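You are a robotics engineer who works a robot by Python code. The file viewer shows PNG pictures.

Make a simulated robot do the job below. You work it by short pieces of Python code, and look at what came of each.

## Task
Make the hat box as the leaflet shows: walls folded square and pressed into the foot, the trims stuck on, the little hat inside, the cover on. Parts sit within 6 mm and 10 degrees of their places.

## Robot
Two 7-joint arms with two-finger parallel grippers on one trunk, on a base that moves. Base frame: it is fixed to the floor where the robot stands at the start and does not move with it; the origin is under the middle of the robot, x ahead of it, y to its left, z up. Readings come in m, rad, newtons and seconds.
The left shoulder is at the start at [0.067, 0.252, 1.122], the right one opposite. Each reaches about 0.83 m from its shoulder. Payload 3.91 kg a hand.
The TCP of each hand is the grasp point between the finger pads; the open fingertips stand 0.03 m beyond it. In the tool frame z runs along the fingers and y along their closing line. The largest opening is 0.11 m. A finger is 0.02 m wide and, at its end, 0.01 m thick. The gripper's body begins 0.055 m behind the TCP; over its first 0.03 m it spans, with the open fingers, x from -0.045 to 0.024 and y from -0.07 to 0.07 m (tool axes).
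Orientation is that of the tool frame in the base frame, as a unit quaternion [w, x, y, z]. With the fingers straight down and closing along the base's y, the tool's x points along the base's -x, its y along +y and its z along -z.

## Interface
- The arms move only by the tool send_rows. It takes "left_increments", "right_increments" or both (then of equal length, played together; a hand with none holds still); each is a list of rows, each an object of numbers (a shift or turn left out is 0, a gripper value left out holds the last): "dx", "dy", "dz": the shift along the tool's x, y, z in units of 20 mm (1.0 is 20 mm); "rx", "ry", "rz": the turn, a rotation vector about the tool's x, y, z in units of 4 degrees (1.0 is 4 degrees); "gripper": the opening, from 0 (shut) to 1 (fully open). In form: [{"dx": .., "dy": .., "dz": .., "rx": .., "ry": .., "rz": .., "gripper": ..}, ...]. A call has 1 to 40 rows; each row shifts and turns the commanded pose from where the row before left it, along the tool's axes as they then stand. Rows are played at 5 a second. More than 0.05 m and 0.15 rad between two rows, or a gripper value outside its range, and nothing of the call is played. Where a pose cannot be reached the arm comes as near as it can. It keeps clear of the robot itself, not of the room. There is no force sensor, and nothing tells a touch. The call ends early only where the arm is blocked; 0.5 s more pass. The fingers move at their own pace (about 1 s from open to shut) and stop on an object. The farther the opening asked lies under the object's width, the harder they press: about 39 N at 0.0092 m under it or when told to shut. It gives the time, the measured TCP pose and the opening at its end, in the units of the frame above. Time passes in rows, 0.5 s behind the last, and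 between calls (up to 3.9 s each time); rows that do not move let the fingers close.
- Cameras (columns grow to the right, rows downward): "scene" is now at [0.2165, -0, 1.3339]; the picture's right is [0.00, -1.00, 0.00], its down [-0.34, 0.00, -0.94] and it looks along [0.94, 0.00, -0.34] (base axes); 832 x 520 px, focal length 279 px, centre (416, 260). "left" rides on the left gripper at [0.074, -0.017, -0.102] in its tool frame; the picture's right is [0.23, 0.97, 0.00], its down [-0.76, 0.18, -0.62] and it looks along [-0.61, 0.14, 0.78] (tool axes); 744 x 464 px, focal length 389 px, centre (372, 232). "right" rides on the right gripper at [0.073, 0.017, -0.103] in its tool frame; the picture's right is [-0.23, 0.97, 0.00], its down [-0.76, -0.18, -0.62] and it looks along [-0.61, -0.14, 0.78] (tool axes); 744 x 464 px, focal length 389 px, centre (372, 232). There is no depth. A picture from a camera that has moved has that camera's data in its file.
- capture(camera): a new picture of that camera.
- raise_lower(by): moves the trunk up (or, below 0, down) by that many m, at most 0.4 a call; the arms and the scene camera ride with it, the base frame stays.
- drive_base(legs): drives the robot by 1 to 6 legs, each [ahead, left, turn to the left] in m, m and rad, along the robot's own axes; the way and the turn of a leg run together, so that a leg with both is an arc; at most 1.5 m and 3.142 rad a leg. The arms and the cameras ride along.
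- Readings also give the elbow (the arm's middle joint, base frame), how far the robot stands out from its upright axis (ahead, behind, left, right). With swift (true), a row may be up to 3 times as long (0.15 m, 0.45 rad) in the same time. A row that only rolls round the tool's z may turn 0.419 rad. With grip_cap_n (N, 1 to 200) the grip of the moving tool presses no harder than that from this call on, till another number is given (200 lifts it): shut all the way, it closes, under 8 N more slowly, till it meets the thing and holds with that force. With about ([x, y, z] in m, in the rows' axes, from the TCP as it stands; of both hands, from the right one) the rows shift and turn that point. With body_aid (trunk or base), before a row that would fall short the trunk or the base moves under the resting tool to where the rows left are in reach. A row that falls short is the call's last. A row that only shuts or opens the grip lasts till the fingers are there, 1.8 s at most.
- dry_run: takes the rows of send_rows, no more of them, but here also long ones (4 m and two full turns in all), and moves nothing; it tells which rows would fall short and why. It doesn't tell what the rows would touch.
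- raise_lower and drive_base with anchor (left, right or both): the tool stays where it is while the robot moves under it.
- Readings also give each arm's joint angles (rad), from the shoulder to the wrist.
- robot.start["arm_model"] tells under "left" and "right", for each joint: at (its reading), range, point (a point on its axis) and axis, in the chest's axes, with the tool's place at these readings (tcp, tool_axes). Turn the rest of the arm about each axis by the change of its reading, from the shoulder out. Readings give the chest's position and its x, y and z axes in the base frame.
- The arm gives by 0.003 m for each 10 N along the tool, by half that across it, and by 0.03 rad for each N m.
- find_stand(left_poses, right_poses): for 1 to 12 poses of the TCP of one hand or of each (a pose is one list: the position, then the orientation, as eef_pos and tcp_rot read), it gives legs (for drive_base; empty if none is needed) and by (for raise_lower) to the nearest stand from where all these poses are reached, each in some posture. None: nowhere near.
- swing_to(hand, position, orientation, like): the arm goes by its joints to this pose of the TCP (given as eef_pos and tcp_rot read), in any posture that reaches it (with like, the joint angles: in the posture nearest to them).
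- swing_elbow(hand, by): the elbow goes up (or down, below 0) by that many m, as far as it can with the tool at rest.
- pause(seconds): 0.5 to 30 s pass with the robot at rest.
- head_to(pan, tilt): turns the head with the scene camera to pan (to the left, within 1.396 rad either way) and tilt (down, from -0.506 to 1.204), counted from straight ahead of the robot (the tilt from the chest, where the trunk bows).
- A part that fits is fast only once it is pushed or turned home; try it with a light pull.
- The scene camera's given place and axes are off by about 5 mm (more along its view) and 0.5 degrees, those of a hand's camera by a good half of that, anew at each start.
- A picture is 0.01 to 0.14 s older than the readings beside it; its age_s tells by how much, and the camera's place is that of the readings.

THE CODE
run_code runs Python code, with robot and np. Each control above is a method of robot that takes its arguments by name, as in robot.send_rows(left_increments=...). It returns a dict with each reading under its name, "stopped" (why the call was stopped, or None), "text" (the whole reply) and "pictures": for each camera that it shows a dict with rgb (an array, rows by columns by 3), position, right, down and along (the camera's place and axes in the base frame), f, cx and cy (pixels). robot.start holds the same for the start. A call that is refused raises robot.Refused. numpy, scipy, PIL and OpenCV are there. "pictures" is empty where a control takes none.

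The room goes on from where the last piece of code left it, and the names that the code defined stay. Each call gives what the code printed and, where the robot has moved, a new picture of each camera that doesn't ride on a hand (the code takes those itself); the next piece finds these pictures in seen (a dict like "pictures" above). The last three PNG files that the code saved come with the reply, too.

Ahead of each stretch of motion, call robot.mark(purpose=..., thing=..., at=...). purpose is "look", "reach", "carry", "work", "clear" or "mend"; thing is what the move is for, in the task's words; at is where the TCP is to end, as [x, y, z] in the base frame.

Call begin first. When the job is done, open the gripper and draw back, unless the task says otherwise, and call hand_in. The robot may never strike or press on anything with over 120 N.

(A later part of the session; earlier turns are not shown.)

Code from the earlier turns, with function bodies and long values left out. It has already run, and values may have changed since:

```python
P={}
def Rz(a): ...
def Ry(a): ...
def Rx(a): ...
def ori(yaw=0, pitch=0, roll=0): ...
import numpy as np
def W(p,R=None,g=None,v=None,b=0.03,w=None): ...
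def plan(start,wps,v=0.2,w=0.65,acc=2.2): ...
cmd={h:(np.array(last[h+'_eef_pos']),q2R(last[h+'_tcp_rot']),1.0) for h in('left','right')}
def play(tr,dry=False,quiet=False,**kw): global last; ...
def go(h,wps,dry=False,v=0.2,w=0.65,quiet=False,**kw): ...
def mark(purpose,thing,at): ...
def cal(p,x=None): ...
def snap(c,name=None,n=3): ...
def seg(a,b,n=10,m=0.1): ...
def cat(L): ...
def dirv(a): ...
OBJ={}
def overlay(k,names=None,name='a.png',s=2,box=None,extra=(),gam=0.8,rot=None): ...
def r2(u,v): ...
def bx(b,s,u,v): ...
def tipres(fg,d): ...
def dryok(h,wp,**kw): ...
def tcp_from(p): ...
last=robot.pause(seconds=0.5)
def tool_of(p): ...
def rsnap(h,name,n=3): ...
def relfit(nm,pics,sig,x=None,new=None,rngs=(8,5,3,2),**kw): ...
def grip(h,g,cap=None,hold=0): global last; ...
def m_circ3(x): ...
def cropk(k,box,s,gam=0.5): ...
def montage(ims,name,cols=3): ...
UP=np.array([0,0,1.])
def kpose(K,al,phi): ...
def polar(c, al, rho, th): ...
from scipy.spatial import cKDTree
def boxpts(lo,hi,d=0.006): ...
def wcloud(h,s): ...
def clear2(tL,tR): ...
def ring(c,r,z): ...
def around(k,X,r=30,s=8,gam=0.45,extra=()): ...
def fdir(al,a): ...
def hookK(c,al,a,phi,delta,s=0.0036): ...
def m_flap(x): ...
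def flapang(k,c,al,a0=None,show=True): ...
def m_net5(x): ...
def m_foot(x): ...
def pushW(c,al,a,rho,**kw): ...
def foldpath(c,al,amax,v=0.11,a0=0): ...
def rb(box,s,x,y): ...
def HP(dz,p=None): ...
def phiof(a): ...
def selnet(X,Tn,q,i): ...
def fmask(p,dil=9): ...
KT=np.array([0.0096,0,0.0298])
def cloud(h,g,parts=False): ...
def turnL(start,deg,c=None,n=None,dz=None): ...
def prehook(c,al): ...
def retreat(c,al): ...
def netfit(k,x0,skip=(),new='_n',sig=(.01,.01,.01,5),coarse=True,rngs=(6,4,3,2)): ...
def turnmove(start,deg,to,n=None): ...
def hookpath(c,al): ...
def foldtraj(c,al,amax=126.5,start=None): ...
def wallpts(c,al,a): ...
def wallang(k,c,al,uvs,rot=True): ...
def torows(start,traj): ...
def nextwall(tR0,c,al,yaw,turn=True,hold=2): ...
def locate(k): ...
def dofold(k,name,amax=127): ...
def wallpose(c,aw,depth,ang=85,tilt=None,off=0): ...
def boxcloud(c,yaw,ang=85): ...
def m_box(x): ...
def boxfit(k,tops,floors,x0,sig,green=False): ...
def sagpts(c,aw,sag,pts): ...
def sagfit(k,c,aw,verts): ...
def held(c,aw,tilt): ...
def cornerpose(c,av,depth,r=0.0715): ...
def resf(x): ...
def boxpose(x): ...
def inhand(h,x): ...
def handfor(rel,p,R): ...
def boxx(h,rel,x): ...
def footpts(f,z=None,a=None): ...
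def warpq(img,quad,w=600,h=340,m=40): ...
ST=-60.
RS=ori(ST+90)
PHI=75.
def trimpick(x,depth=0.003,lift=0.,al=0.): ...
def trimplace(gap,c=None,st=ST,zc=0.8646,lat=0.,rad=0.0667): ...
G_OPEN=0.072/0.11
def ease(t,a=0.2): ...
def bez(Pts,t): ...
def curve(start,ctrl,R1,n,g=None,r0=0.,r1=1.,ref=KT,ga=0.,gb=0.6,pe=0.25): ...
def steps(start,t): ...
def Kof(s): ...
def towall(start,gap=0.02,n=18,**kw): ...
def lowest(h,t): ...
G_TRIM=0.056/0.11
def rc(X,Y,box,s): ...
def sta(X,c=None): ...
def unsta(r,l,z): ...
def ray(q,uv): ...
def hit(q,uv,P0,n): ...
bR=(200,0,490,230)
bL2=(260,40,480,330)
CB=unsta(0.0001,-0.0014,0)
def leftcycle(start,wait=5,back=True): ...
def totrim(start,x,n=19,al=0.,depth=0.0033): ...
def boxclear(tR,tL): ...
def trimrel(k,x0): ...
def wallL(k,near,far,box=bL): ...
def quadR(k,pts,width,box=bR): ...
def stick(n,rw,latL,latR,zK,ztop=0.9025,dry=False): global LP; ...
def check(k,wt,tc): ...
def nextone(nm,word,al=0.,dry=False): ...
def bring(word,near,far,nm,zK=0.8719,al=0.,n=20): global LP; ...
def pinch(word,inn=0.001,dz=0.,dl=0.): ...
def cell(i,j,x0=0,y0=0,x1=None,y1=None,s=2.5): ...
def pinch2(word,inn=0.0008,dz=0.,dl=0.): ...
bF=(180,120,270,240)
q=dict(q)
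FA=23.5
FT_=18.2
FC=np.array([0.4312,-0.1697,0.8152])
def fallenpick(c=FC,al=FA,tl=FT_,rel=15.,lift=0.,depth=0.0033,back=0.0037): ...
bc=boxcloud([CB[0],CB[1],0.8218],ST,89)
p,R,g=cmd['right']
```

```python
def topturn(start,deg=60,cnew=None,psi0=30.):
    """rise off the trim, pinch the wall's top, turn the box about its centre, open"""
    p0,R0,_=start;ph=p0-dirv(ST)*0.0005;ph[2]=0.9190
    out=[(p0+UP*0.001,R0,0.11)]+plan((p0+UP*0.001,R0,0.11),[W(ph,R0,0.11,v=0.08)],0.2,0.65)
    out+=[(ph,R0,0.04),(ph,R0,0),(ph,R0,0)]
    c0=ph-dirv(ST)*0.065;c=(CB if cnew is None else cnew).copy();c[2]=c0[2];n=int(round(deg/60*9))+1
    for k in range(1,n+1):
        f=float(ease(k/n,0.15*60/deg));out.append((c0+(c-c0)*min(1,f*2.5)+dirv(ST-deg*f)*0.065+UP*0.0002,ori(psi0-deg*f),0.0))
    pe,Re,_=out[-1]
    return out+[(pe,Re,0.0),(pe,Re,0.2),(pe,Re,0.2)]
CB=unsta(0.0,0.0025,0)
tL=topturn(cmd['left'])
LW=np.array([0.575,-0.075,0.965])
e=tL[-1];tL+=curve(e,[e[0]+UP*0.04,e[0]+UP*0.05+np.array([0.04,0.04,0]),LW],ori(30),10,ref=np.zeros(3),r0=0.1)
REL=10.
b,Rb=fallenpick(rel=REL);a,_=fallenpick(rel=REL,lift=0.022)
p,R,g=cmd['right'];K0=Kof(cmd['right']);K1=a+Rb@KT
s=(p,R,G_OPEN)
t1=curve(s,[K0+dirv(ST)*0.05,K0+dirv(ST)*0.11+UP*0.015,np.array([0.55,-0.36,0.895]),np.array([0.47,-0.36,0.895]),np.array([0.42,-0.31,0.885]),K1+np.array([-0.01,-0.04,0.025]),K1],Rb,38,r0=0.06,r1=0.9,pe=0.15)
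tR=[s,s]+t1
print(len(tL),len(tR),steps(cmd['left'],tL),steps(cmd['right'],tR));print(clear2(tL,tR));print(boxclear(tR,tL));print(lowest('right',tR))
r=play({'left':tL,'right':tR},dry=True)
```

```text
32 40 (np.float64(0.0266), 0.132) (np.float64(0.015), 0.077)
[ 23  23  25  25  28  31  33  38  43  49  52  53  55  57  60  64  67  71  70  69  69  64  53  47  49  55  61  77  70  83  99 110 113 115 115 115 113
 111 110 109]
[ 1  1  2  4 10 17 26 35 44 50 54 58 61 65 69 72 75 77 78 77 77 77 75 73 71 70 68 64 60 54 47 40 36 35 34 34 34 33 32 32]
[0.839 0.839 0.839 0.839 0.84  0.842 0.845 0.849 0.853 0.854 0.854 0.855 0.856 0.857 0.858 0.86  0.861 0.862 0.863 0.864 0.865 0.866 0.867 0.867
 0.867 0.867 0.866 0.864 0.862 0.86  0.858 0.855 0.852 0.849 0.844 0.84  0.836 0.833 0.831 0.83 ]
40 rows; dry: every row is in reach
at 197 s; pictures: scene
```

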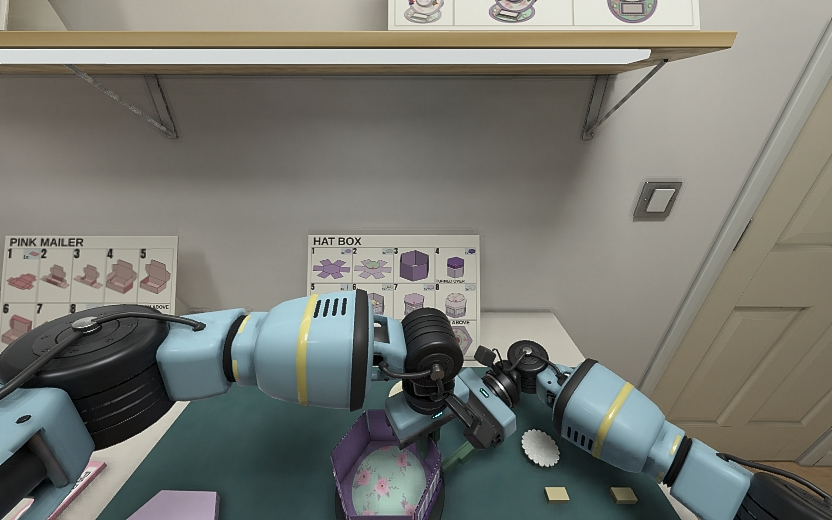

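```python
mark('mend','fallen striped trim (left hand turns the box to the next wall)',b)
play({'left':tL,'right':tR},grip_cap_n=200)
rsnap('right','r_f1');rsnap('left','l_f1');snap('scene','s_f1')
def m_rect3(x):
    """centre, heading, tilt (far edge up), roll, 0.034 x 0.060"""
    R=Rz(x[3])@Ry(-x[4])@Rx(x[5]);c=np.array(x[:3]);n=R[:,0]*0.0172;t=R[:,1]*0.0302
    V=[c+n-t,c+n+t,c-n+t,c-n-t,c+n-t]
    return cat([seg(V[k],V[k+1],10) for k in range(4)])
xf=np.array([*FC,FA,FT_,0.])
overlay('r_f1',[],name='a.png',s=2,extra=[m_rect3(xf)[0]]);overlay('l_f1',[],name='b.png',s=2)
```

```text
NOTE ["left joints allow a turn about the tool's z of: [1.571, -4.363]", "right joints allow a turn about the tool's z of: [5.236, -2.269]"]
left p [ 0.5741 -0.0736  0.9639] err mm [-0.9  1.4 -1.1] rot err deg [0.1  0.13 0.03] grip 0.0223 
   q [2.149, 0.452, -1.635, 1.696, -1.484, 1.543, -1.377] elbow [0.3688, 0.3289, 1.1594]
right p [ 0.4137 -0.1778  0.859 ] err mm [-0.5 -0.7 -2.1] rot err deg [-0.08  0.17  0.14] grip 0.072 
   q [1.623, 0.36, -1.623, 2.363, -2.491, 1.693, -1.639] elbow [0.5595, -0.3602, 0.9958]
t 205.9 stopped None chest [0.1623, -0.1224, 1.1383] [0.8496, 0.2591, -0.4594]
at 206 s; pictures: scene, a.png, b.png
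```

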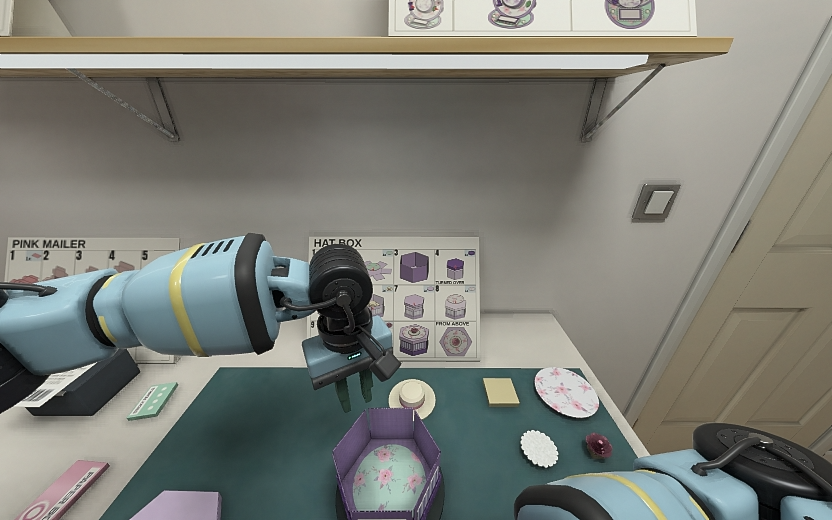

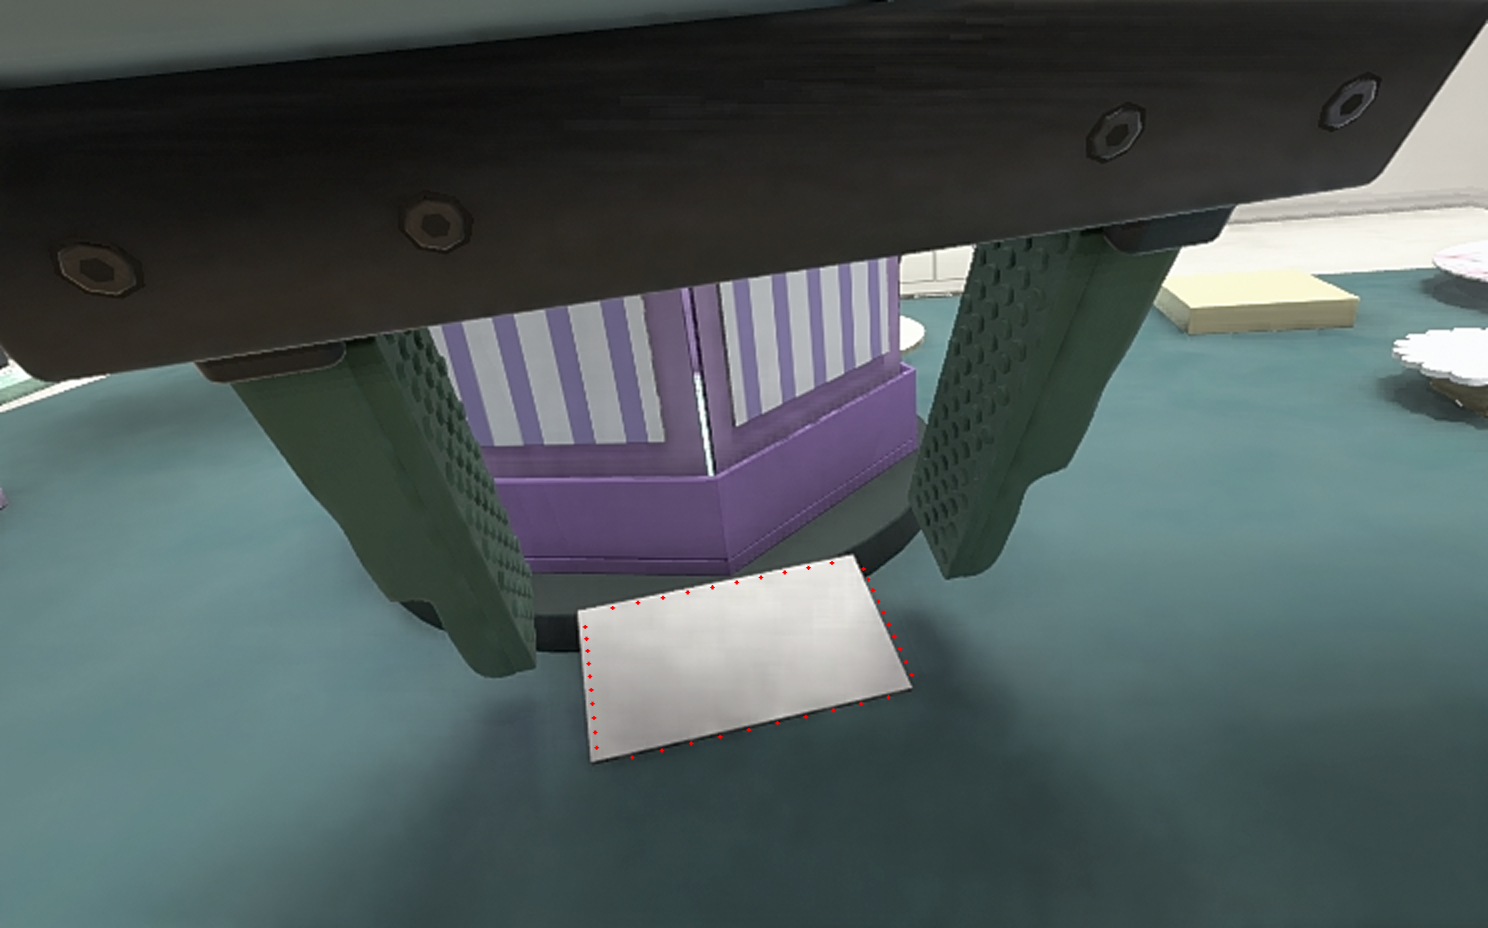

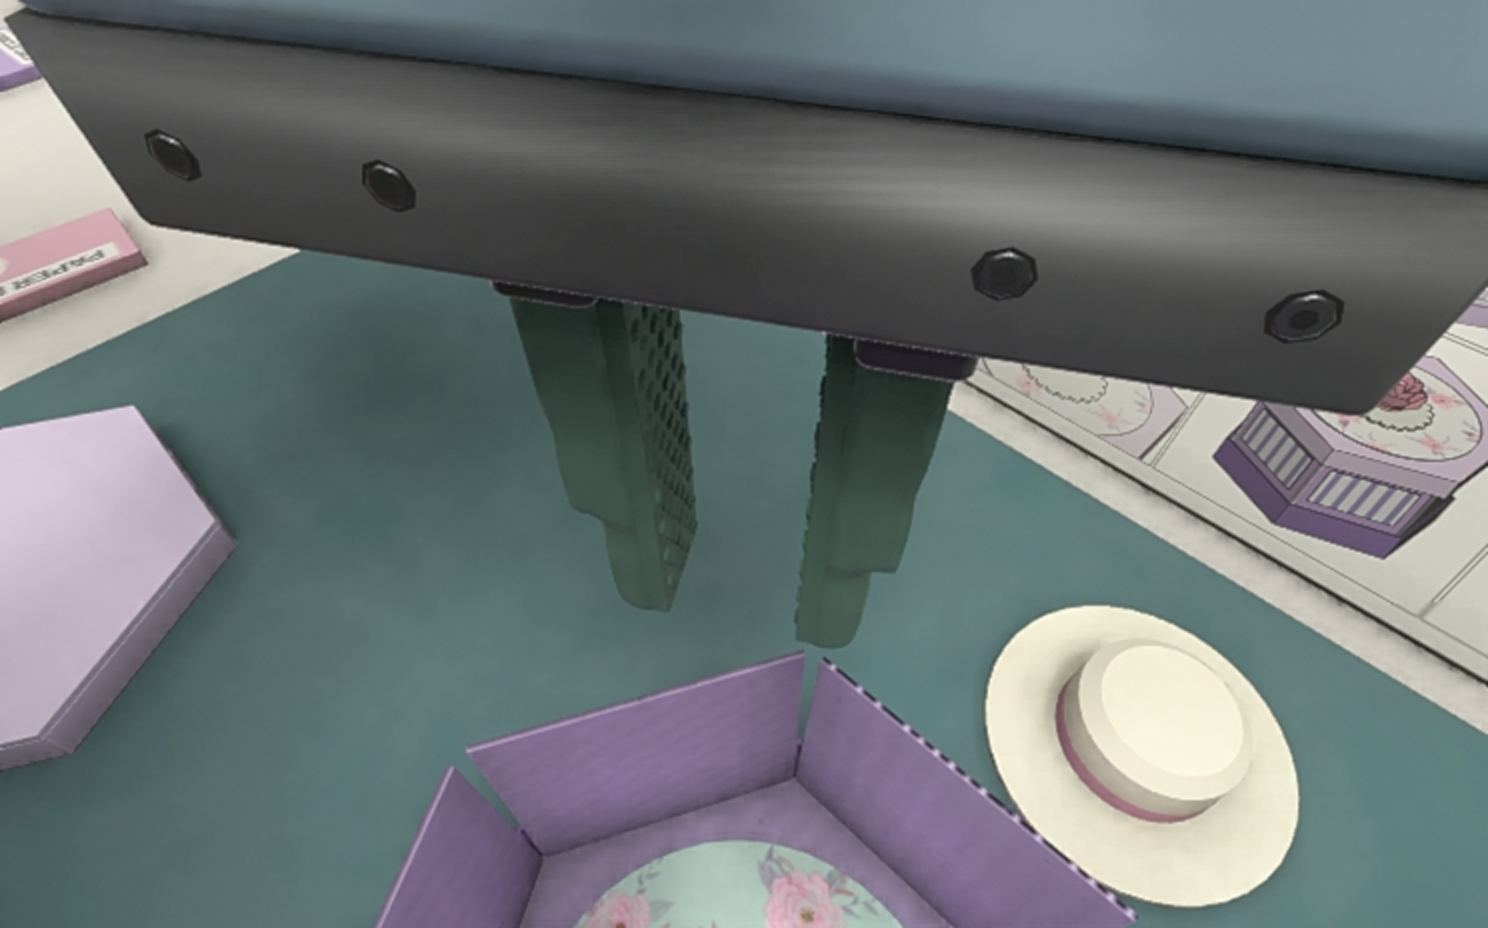

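```python
for k,(X,Y) in dict(l_c1=(1345,535),l_c2=(1275,592),r_c3=(259,735),r_c5=(260,735),l_c5=(925,435),l_t8=(930,437),l_f1=(1142,755)).items():
    print(k,np.round(hit(cal(P[k]),r2(X,Y),[0,0,0.812],UP),3))
for k,uv in dict(s_c0=(384,391),s_c2=(384,391),s_f1=(412,399)).items(): print(k,np.round(hit(cal(P[k]),uv,[0,0,0.811],UP),3))
overlay('s_f1',['hatbrim','doily','pink','cover'],name='a.png',s=4,box=(300,330,640,520))
overlay('r_c3',['hatbrim'],name='b.png',s=2)
overlay('l_c3',['hatbrim'],name='c.png',s=2)
```

```text
l_c1 [ 0.685 -0.102  0.812]
l_c2 [ 0.686 -0.101  0.812]
r_c3 [ 0.676 -0.162  0.812]
r_c5 [ 0.676 -0.162  0.812]
l_c5 [ 0.668 -0.161  0.812]
l_t8 [ 0.669 -0.162  0.812]
l_f1 [ 0.668 -0.163  0.812]
s_c0 [ 0.688 -0.1    0.811]
s_c2 [ 0.688 -0.1    0.811]
s_f1 [ 0.671 -0.158  0.811]
at 206 s; pictures: a.png, b.png, c.png
```

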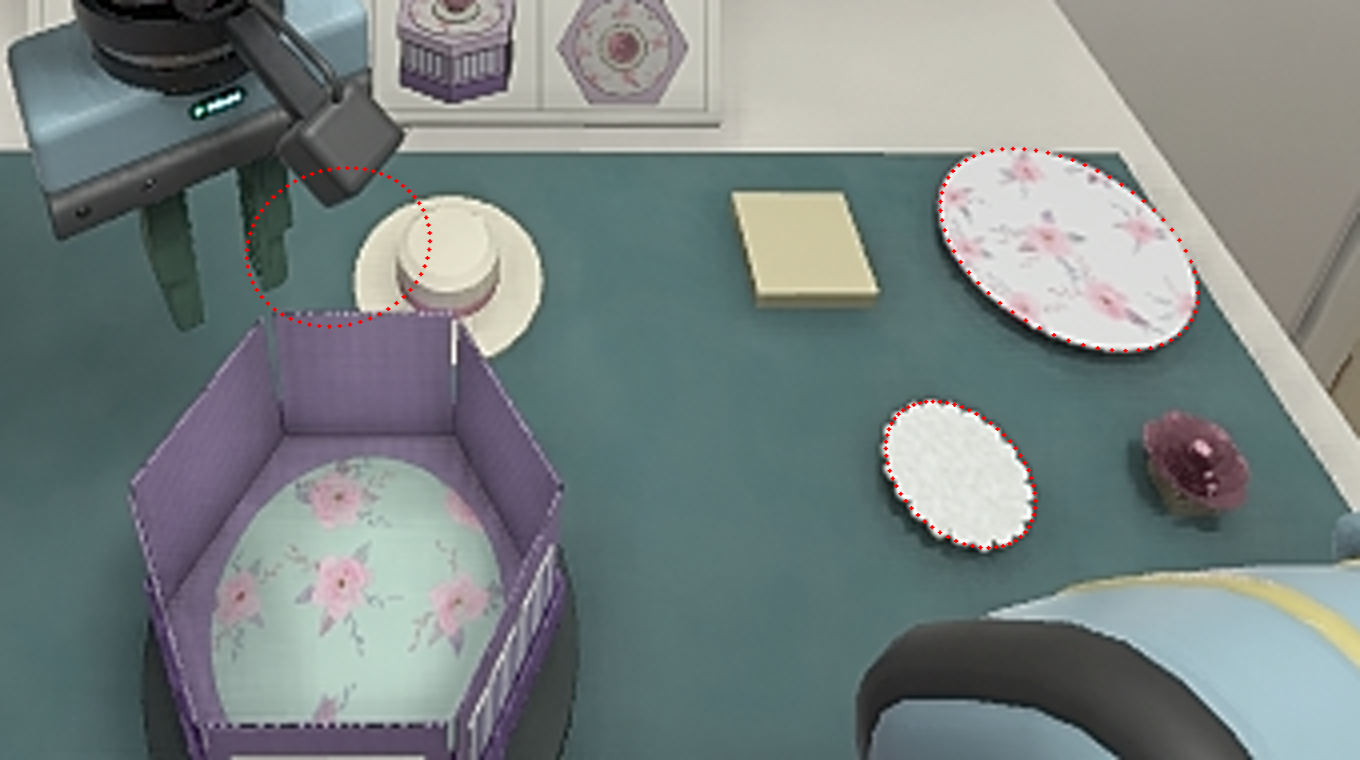

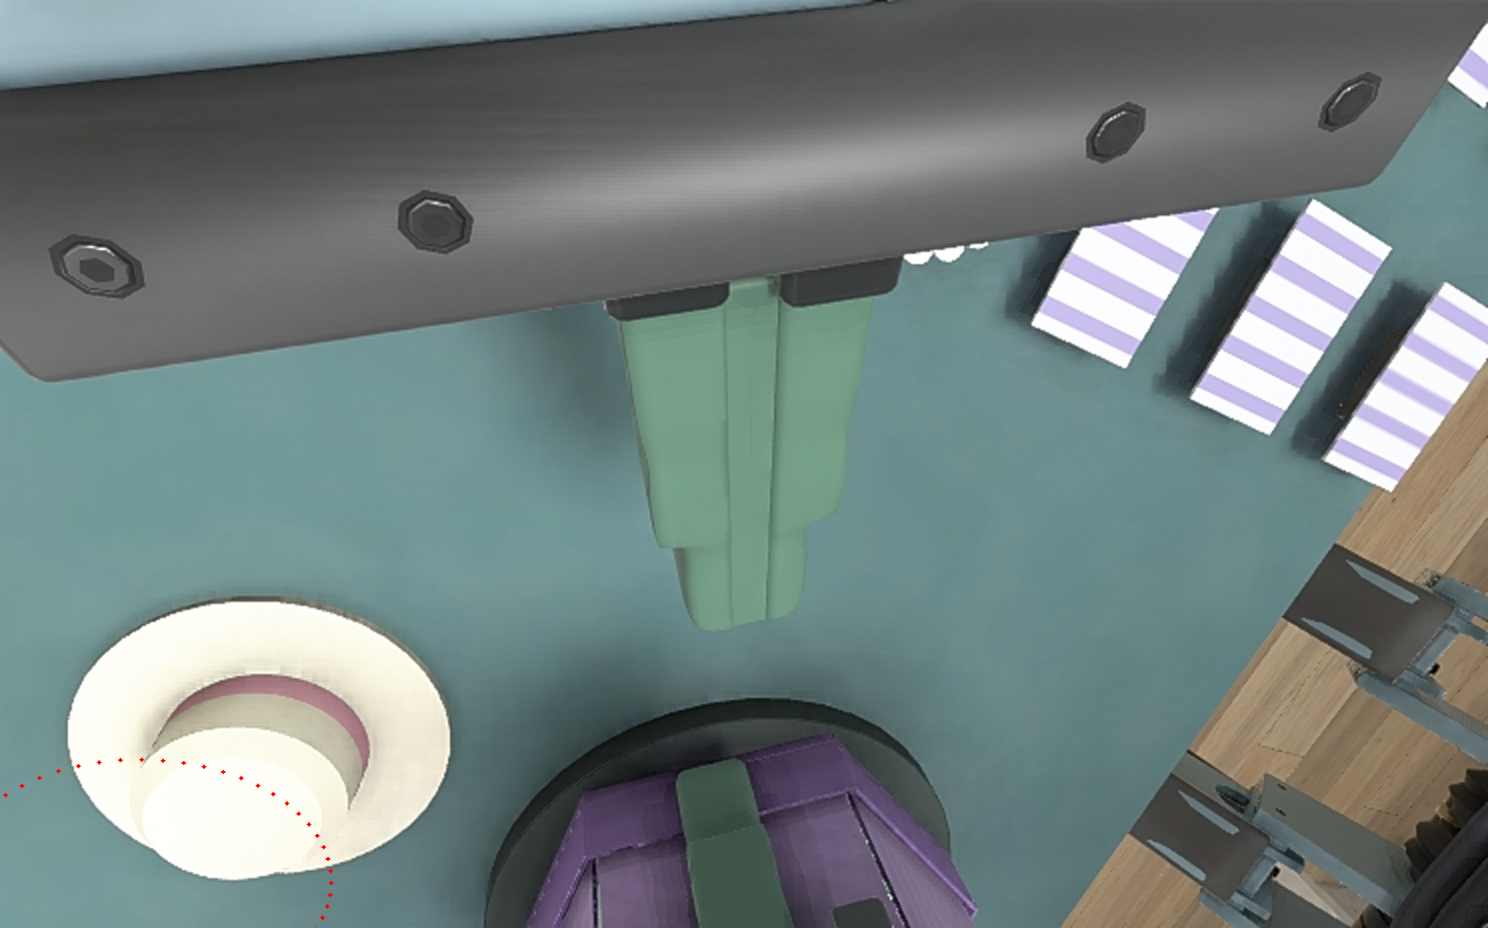

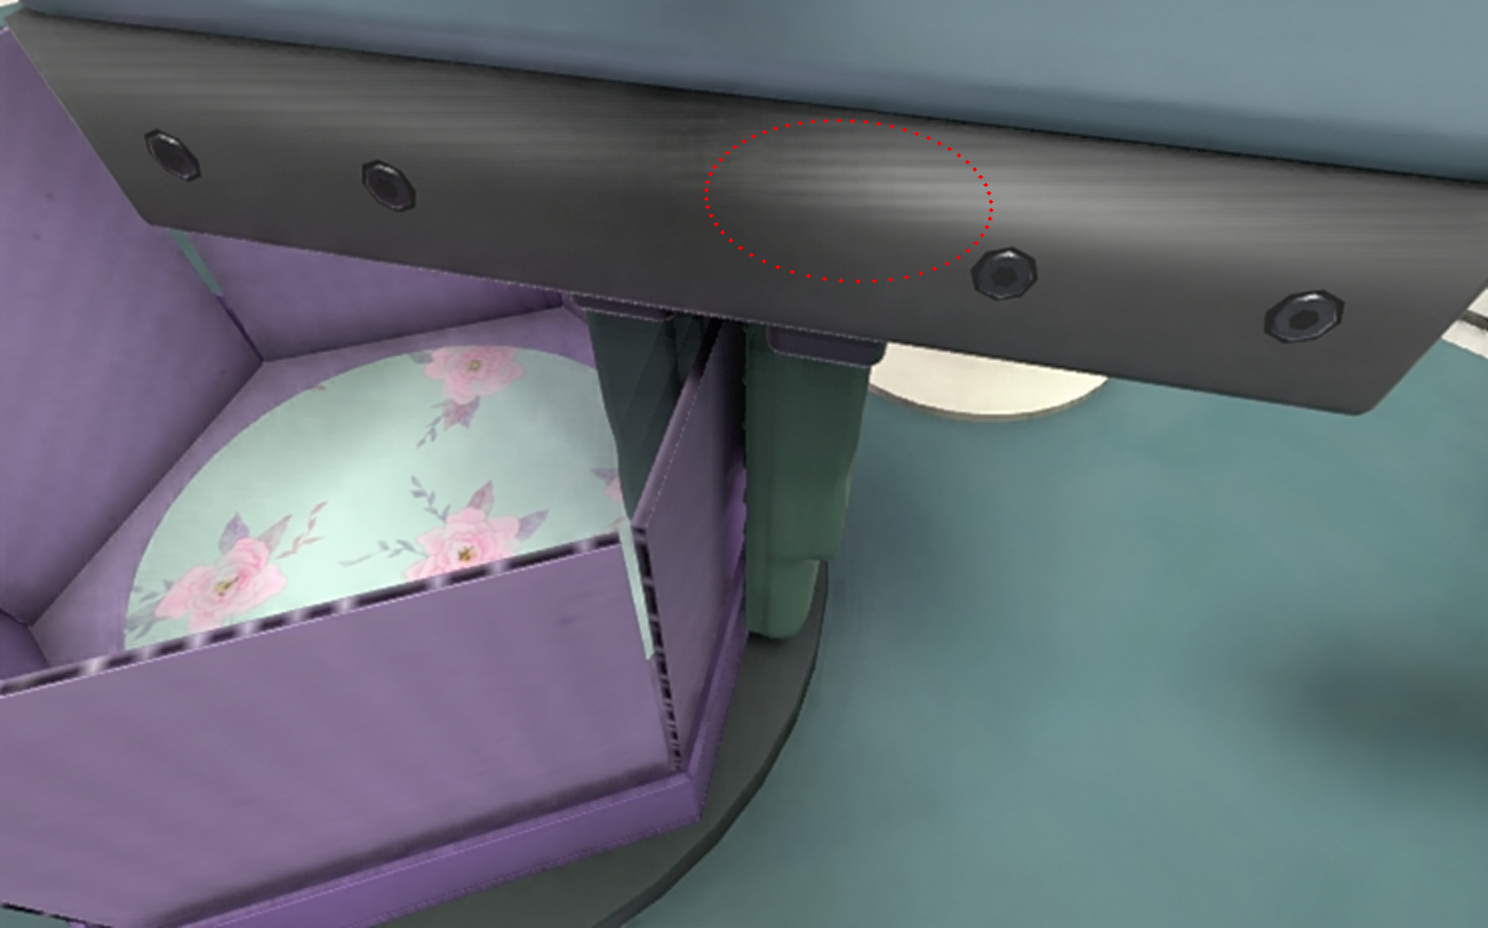

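```python
OBJ['hatbrim']['x'][:2]=0.671,-0.160
x=relfit('p0',['r_f1'],[0.003,0.003,0.002,3,2,1],x=xf+np.array([0,0,0.0015,0,0,0]),new='_ft',fn=m_rect3)
print(np.round(x,4),P['r_f1']['shift'])
b,Rb=fallenpick(c=x[:3],al=x[3],tl=FT_,rel=REL,depth=0.0030,back=0.0045)
print(np.round(b,4),'lowest',wcloud('right',(b,Rb,G_OPEN))[:,2].min(),np.round(b+Rb@KT,4))
xft=x.copy()
```

```text
_ft [ 0.431  -0.1685  0.816  23.4375 18.398   0.0003] r_f1:40/0.04
[ 0.431  -0.1685  0.816  23.4375 18.398   0.0003] [ 0.0003 -0.001   0.0008]
[ 0.4227 -0.1721  0.8426] lowest 0.8115955261795318 [ 0.4279 -0.1699  0.8118]
at 206 s; pictures: none, as the robot has not moved
```

```python
go('right',[W(b,Rb,v=0.05)],quiet=True)
play({'right':[(b,Rb,0.6)]+[(b,Rb,G_TRIM)]*4},grip_cap_n=8)
rsnap('right','r_f2')
x=relfit('p0',['r_f2'],[0.003,0.003,0.002,3,2,1],x=xft,new='_ft',fn=m_rect3)
Rt=Rz(x[3])@Ry(-x[4]);relf=Rt.T@(x[:3]-Kof(cmd['right']));print('rel',np.round(relf*1000,1))
overlay('r_f2',['_ft'],name='a.png',s=4,box=(230,80,520,260))
KH=unsta(0.125,0,0.889);dH,RH=kpose(KH,ST,90-REL);K0=Kof(cmd['right'])
tR=curve(cmd['right'],[K0-Rb[:,2]*0.045,np.array([0.405,-0.24,0.89]),np.array([0.44,-0.33,0.90]),np.array([0.53,-0.33,0.90]),KH+dirv(ST)*0.04,KH],RH,23,r0=0.1,r1=1.0,pe=0.15)
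LH=unsta(0.125+relf[2]-0.0006-0.0004,0,0.941)
tL=[cmd['left']]*15+curve(cmd['left'],[LH+UP*0.02+np.array([0.01,0.04,0]),LH],RS,10,ref=np.zeros(3))
bc=boxcloud([CB[0],CB[1],0.8218],ST,89)
print(steps(cmd['right'],tR),clear2(tL,tR),np.round([cKDTree(bc).query(wcloud('right',s))[0].min()*1000 for s in tR]),lowest('right',tR))
r=play({'left':tL,'right':tR},dry=True)
```

```text
NOTE ["right joints allow a turn about the tool's z of: [5.061, -2.269]"]
NOTE ["right joints allow a turn about the tool's z of: [5.061, -2.269]"]
right p [ 0.4229 -0.1732  0.8406] err mm [ 0.2 -1.1 -2. ] rot err deg [-0.08  0.17  0.2 ] grip 0.0595 
   q [1.604, 0.358, -1.651, 2.307, -2.529, 1.644, -1.66] elbow [0.5542, -0.3596, 0.9928]
t 209.4 stopped None chest [0.1623, -0.1224, 1.1383] [0.8496, 0.259, -0.4595]
_ft [ 0.4312 -0.1688  0.8165 24.1266 17.4496 -0.7042] r_f2:24/0.04
rel [ 4.7 -0.4  3.5]
(np.float64(0.0194), 0.122) [109 110 108 104  97  89  84  83  86  98 111 119 129 134 137 135 128 101  73  51  37  30  26  25  26] [21. 25. 27. 28. 27. 27. 31. 40. 47. 53. 55. 57. 61. 63. 67. 73. 77. 78. 76. 72. 66. 61. 59.] [0.815 0.821 0.83  0.84  0.847 0.854 0.86  0.865 0.868 0.87  0.871 0.871 0.871 0.87  0.869 0.868 0.867 0.867 0.867 0.86  0.853 0.849 0.848]
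25 rows; dry: every row is in reach
at 209 s; pictures: scene, a.png
```

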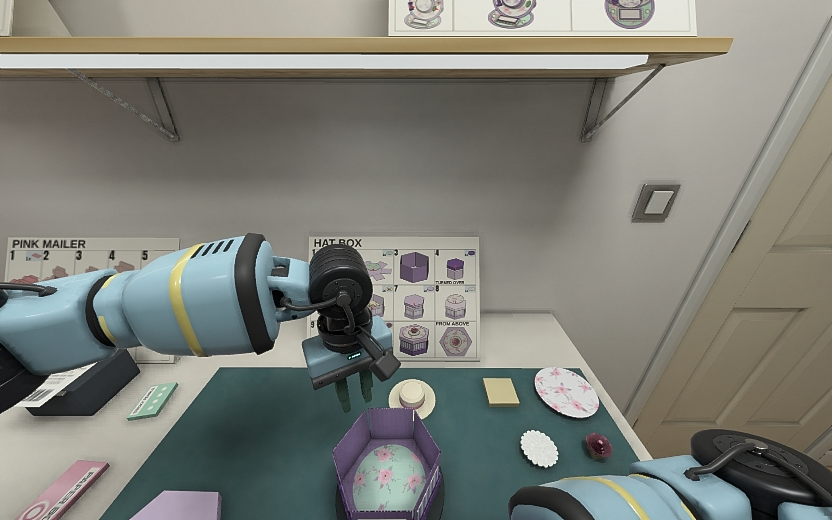

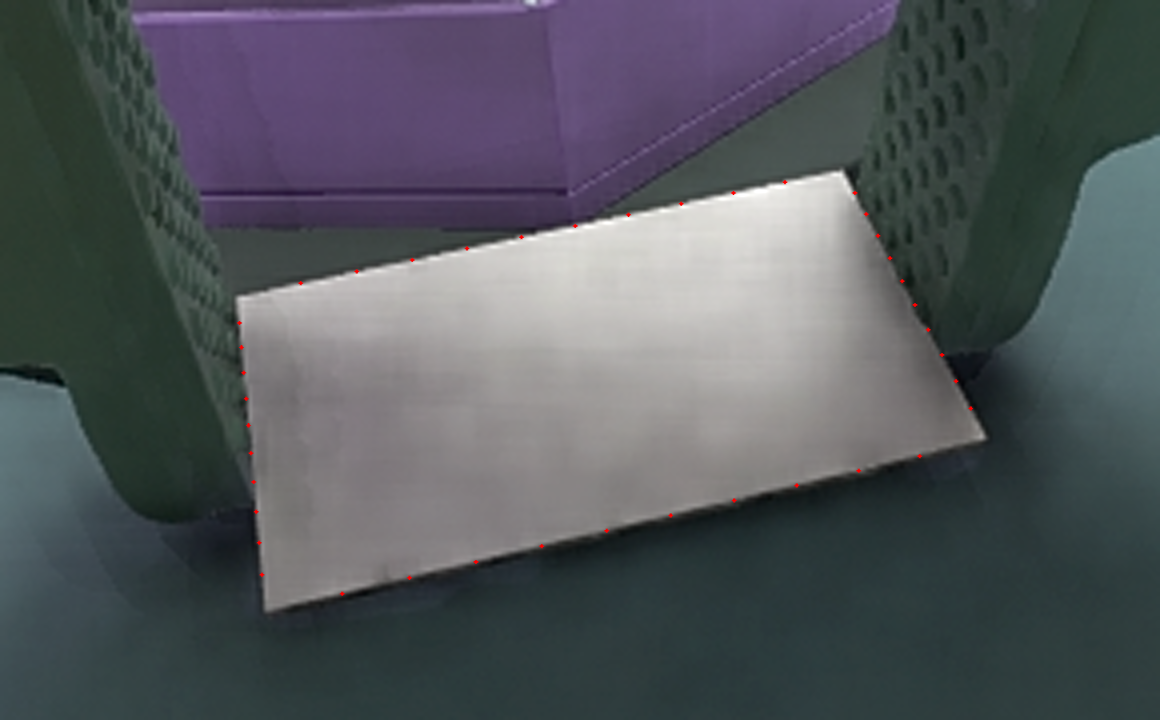

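```python
LH2=LH.copy();LH2[2]=0.911
tL2=tL[:-1]+plan(tL[-2],[W(LH,RS,b=0.004),W(LH2,RS,v=0.07)],0.2,0.65)
print(clear2(tL2,tR)[-10:])
r=play({'left':tL2,'right':tR},dry=True)
if 'every row is in reach' in r['text']:
    mark('mend','fallen striped trim, to turn it over between the hands',dH)
    play({'left':tL2,'right':tR})
    rsnap('right','r_f3');rsnap('left','l_f3')
    overlay('r_f3',[],name='a.png',s=2);overlay('l_f3',[],name='b.png',s=2)
```

```text
[51 37 30 26 25 24 20 18 18 18]
29 rows; dry: every row is in reach
NOTE ["left joints allow a turn about the tool's z of: [1.571, -4.363]", "right joints allow a turn about the tool's z of: [5.236, -1.396]"]
left p [ 0.5804 -0.237   0.909 ] err mm [ 0.9  0.4 -2. ] rot err deg [0.1  0.13 0.03] grip 0.0223 
   q [2.044, -0.026, -1.662, 1.267, -1.546, 1.485, -1.325] elbow [0.4328, 0.1841, 1.127]
right p [ 0.5931 -0.2647  0.8835] err mm [-0.6 -2.6 -1.2] rot err deg [-0.07  0.12 -0.24] grip 0.0595 
   q [1.429, 0.431, -1.009, 1.0, -0.789, 1.637, -1.674] elbow [0.5401, -0.3924, 0.9632]
t 215.5 stopped None chest [0.1623, -0.1224, 1.1383] [0.8496, 0.2591, -0.4595]
at 216 s; pictures: scene, a.png, b.png
```

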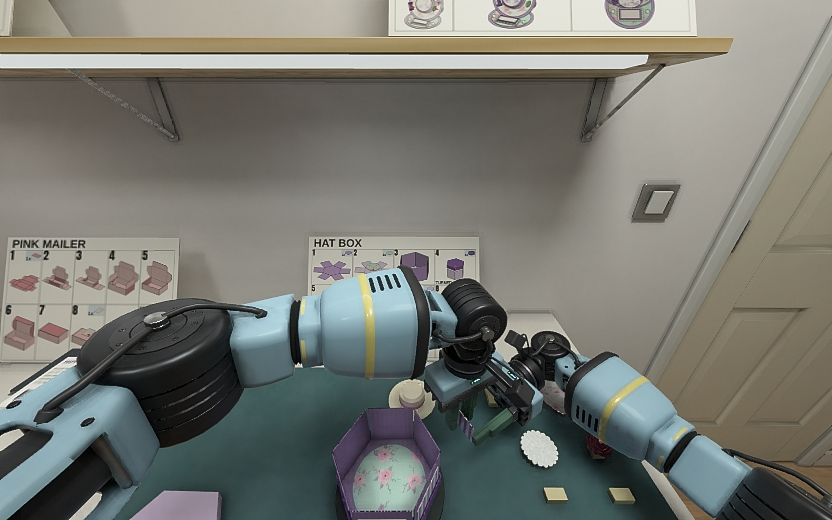

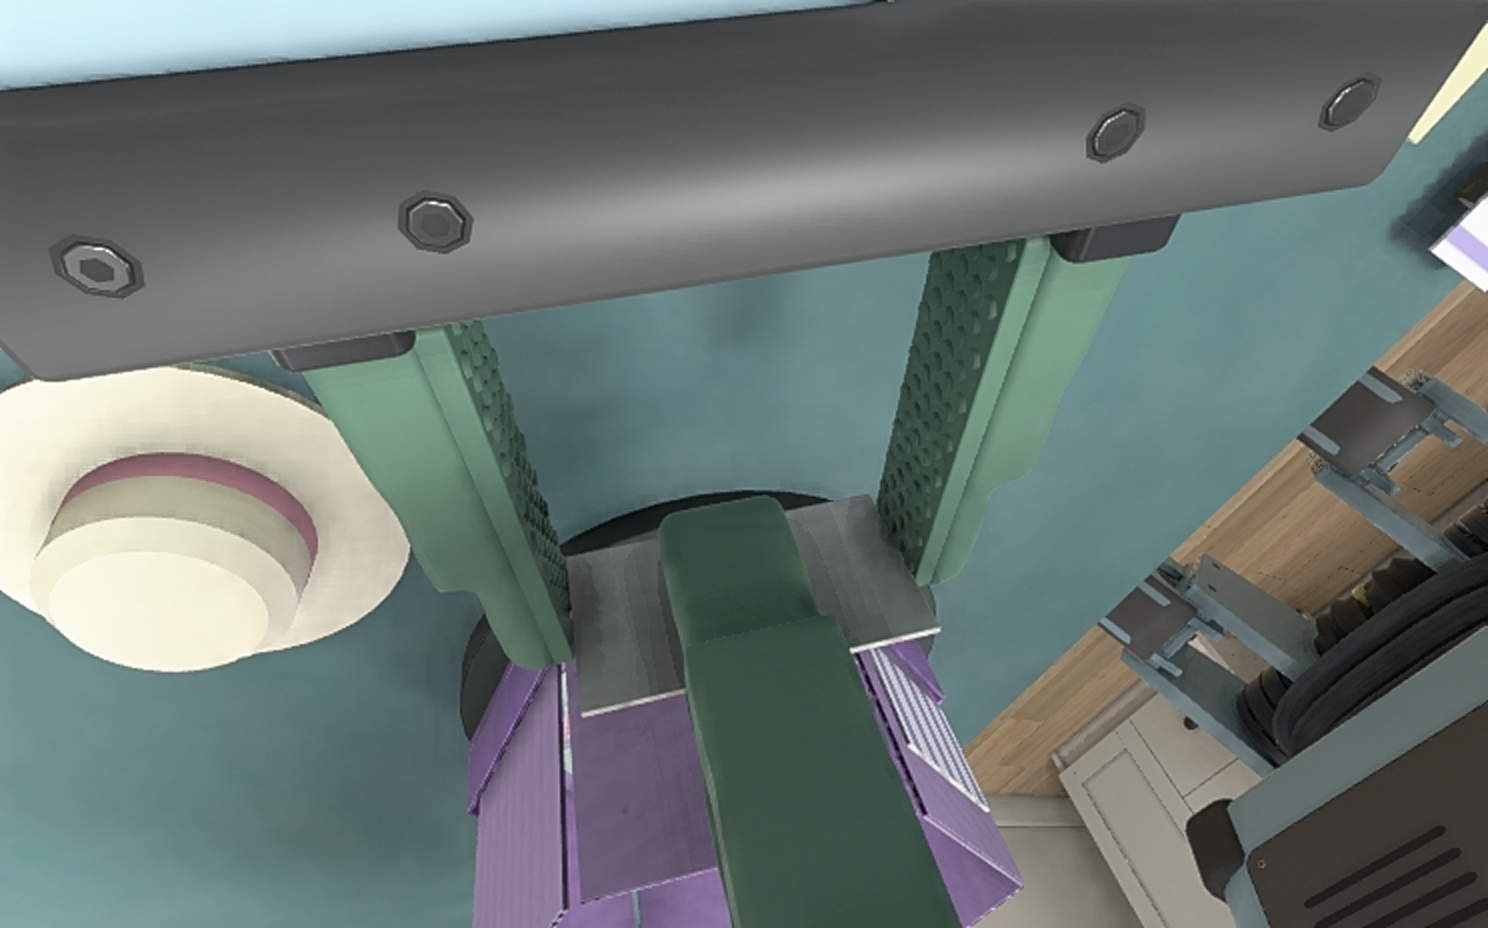

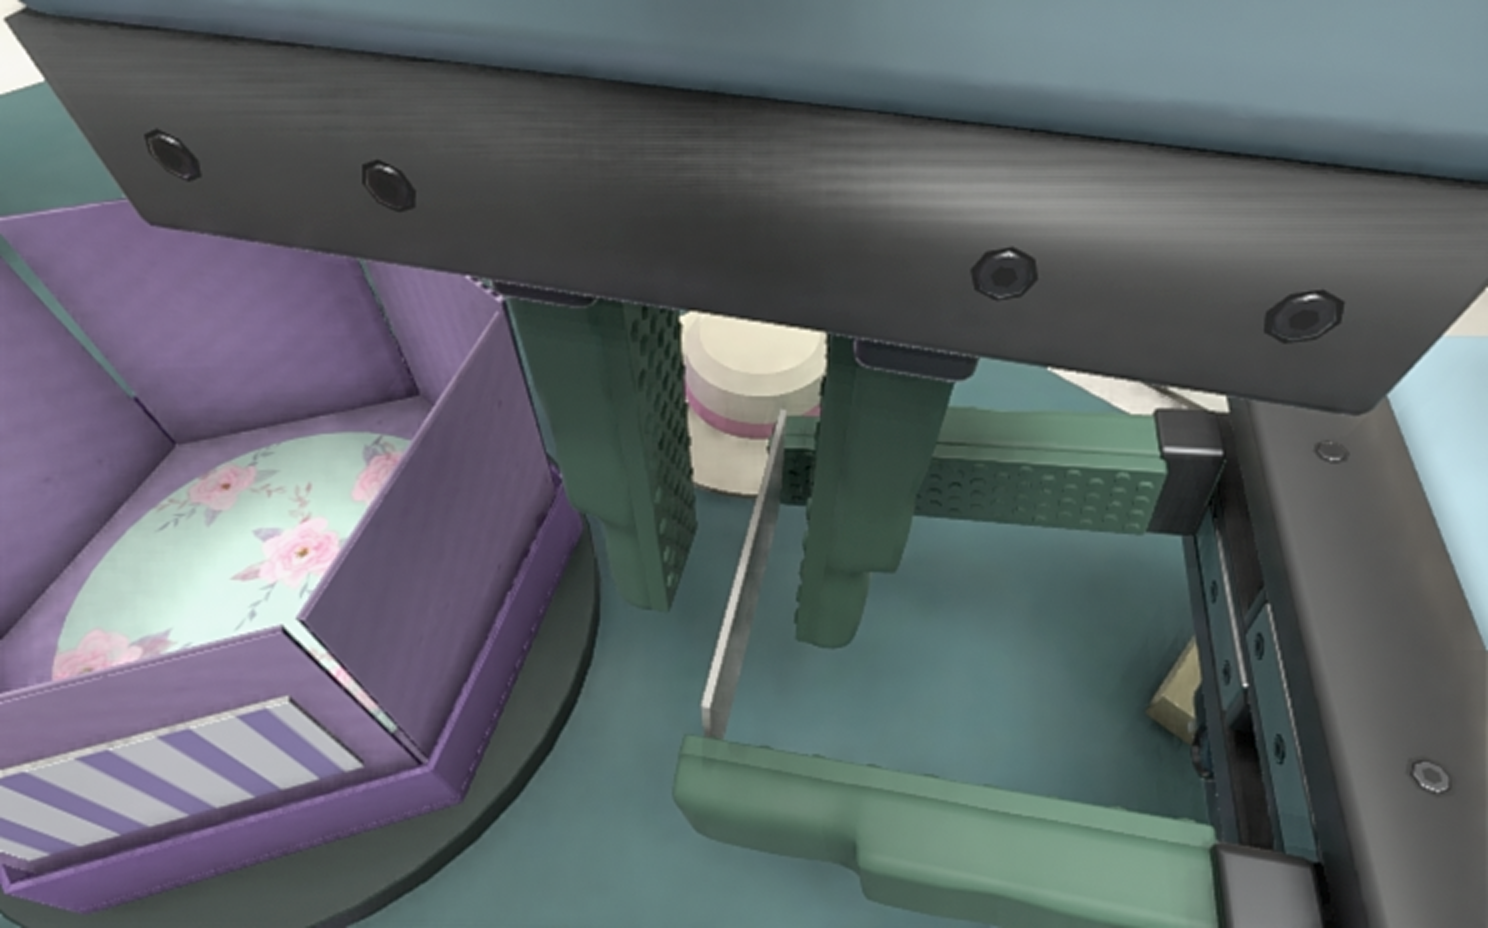

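```python
q=cal(P['l_f3'])
for z in (0.900,0.902,0.904):
    a,b_=[sta(hit(q,r2(*X),[0,0,z],UP)) for X in [(709,707),(783,412)]];print('trim',np.round(a,4),np.round(b_,4),round(np.linalg.norm(a-b_),4))
a,b_=[sta(hit(q,r2(*X),[0,0,0.9025],UP)) for X in [(303,621),(501,312)]];print('wall5',np.round(a,4),np.round(b_,4),round(np.linalg.norm(a-b_),4))
print('left TCP',sta(cmd['left'][0]))
Lp=cmd['left'][0]
for back in (0.035,0.045,0.055):
    dB,RB=kpose(KH+dirv(ST)*back,ST,PHI)
    print(back,clear2([(Lp,ori(30+a),0.01) for a in range(0,181,15)],[(dB,RB,G_OPEN)]))
dG,RG=kpose(KH,ST,PHI);print(clear2([(Lp,ori(210),0.01)],[(dG,RG,G_OPEN)]))
d,Rd=kpose(unsta(0.066,0,0.8719),ST,PHI);print('station',clear2([(unsta(0.066,0,0.8843),ori(210),0.2),(unsta(0.066,0,0.8843),ori(30),0.2)],[(d,Rd,G_TRIM)]))
```

```text
trim [ 0.1298 -0.032   0.9   ] [0.129  0.0279 0.9   ] 0.06
trim [ 0.1301 -0.0328  0.902 ] [0.1293 0.0261 0.902 ] 0.0589
trim [ 0.1303 -0.0335  0.904 ] [0.1296 0.0243 0.904 ] 0.0578
wall5 [ 0.0656 -0.0339  0.9025] [0.0653 0.0405 0.9025] 0.0744
left TCP [0.1275 0.     0.911 ]
0.035 [34 34 36 27  4  3  8  9 17 38 36 34 34]
0.045 [41 42 44 34 10 10 18 19 27 44 44 42 41]
0.055 [49 49 51 41 20 20 28 29 37 51 51 49 49]
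[21]
station [18 18]
at 216 s; pictures: none, as the robot has not moved
```

```python
print('wall at',hit(cal(P['s_f1']),(540,312),[0,0,0.807],UP))
Lp=unsta(0.1293,-0.0018,0.911)
play({'left':[(Lp,RS,0.14),(Lp,RS,0.07)]},quiet=True,grip_cap_n=200);grip('left',0)
dB,RB=kpose(KH+dirv(ST)*0.062,ST,PHI);dG,RG=kpose(unsta(0.1248,0,0.888),ST,PHI)
p,R,g=cmd['right'];s=(p,R,G_OPEN)
t1=[s,s]+plan(s,[W(dB,RB,v=0.12)],0.2,0.65)
spin=[(Lp,ori(30+180*float(ease(k/11,0.2))),0.0) for k in range(1,12)]
tL=[cmd['left']]*(len(t1)-1)+spin
tR=t1+[t1[-1]]*(len(tL)-len(t1)-2);tR+=plan(tR[-1],[W(dG,RG,v=0.1)],0.2,0.65)
print(len(tL),len(tR),steps(cmd['left'],tL),clear2(tL,tR))
r=play({'left':tL,'right':tR},dry=True)
if 'every row is in reach' in r['text'] and last['left_grip_width']<0.002 and clear2(tL,tR).min()>=18:
    play({'left':tL,'right':tR},grip_cap_n=200)
    rsnap('right','r_f4');rsnap('left','l_f4')
    overlay('r_f4',[],name='a.png',s=5,box=bR,gam=0.6);overlay('l_f4',[],name='b.png',s=2)
```

```text
wall at [ 0.964  -0.5401  0.807 ]
NOTE ["left joints allow a turn about the tool's z of: [1.571, -4.363]"]
left grip 0.0002 t 217.1 None
17 21 (np.float64(0.0), 0.338) [25 25 25 25 36 48 53 53 52 25 27 33 41 54 54 49 41 30 25 23 19]
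21 rows; dry: every row is in reach
NOTE ["left joints allow a turn about the tool's z of: [4.712, -1.222]", "right joints allow a turn about the tool's z of: [5.236, -1.396]"]
left p [ 0.5801 -0.2402  0.9095] err mm [ 1.3 -0.3 -1.5] rot err deg [-0.21 -0.14 -0.33] grip 0.0002 
   q [2.072, -0.033, -1.707, 1.269, -1.51, 1.443, 1.817] elbow [0.4325, 0.1865, 1.1343]
right p [ 0.593  -0.2627  0.8846] err mm [-0.7 -0.5 -1.8] rot err deg [ 0.36  0.21 -0.15] grip 0.0725 
   q [1.459, 0.457, -1.052, 1.054, -0.822, 1.595, -1.653] elbow [0.5437, -0.3994, 0.9713]
t 222.0 stopped None chest [0.1622, -0.1225, 1.1388] [0.8499, 0.2592, -0.4588]
at 222 s; pictures: scene, a.png, b.png
```

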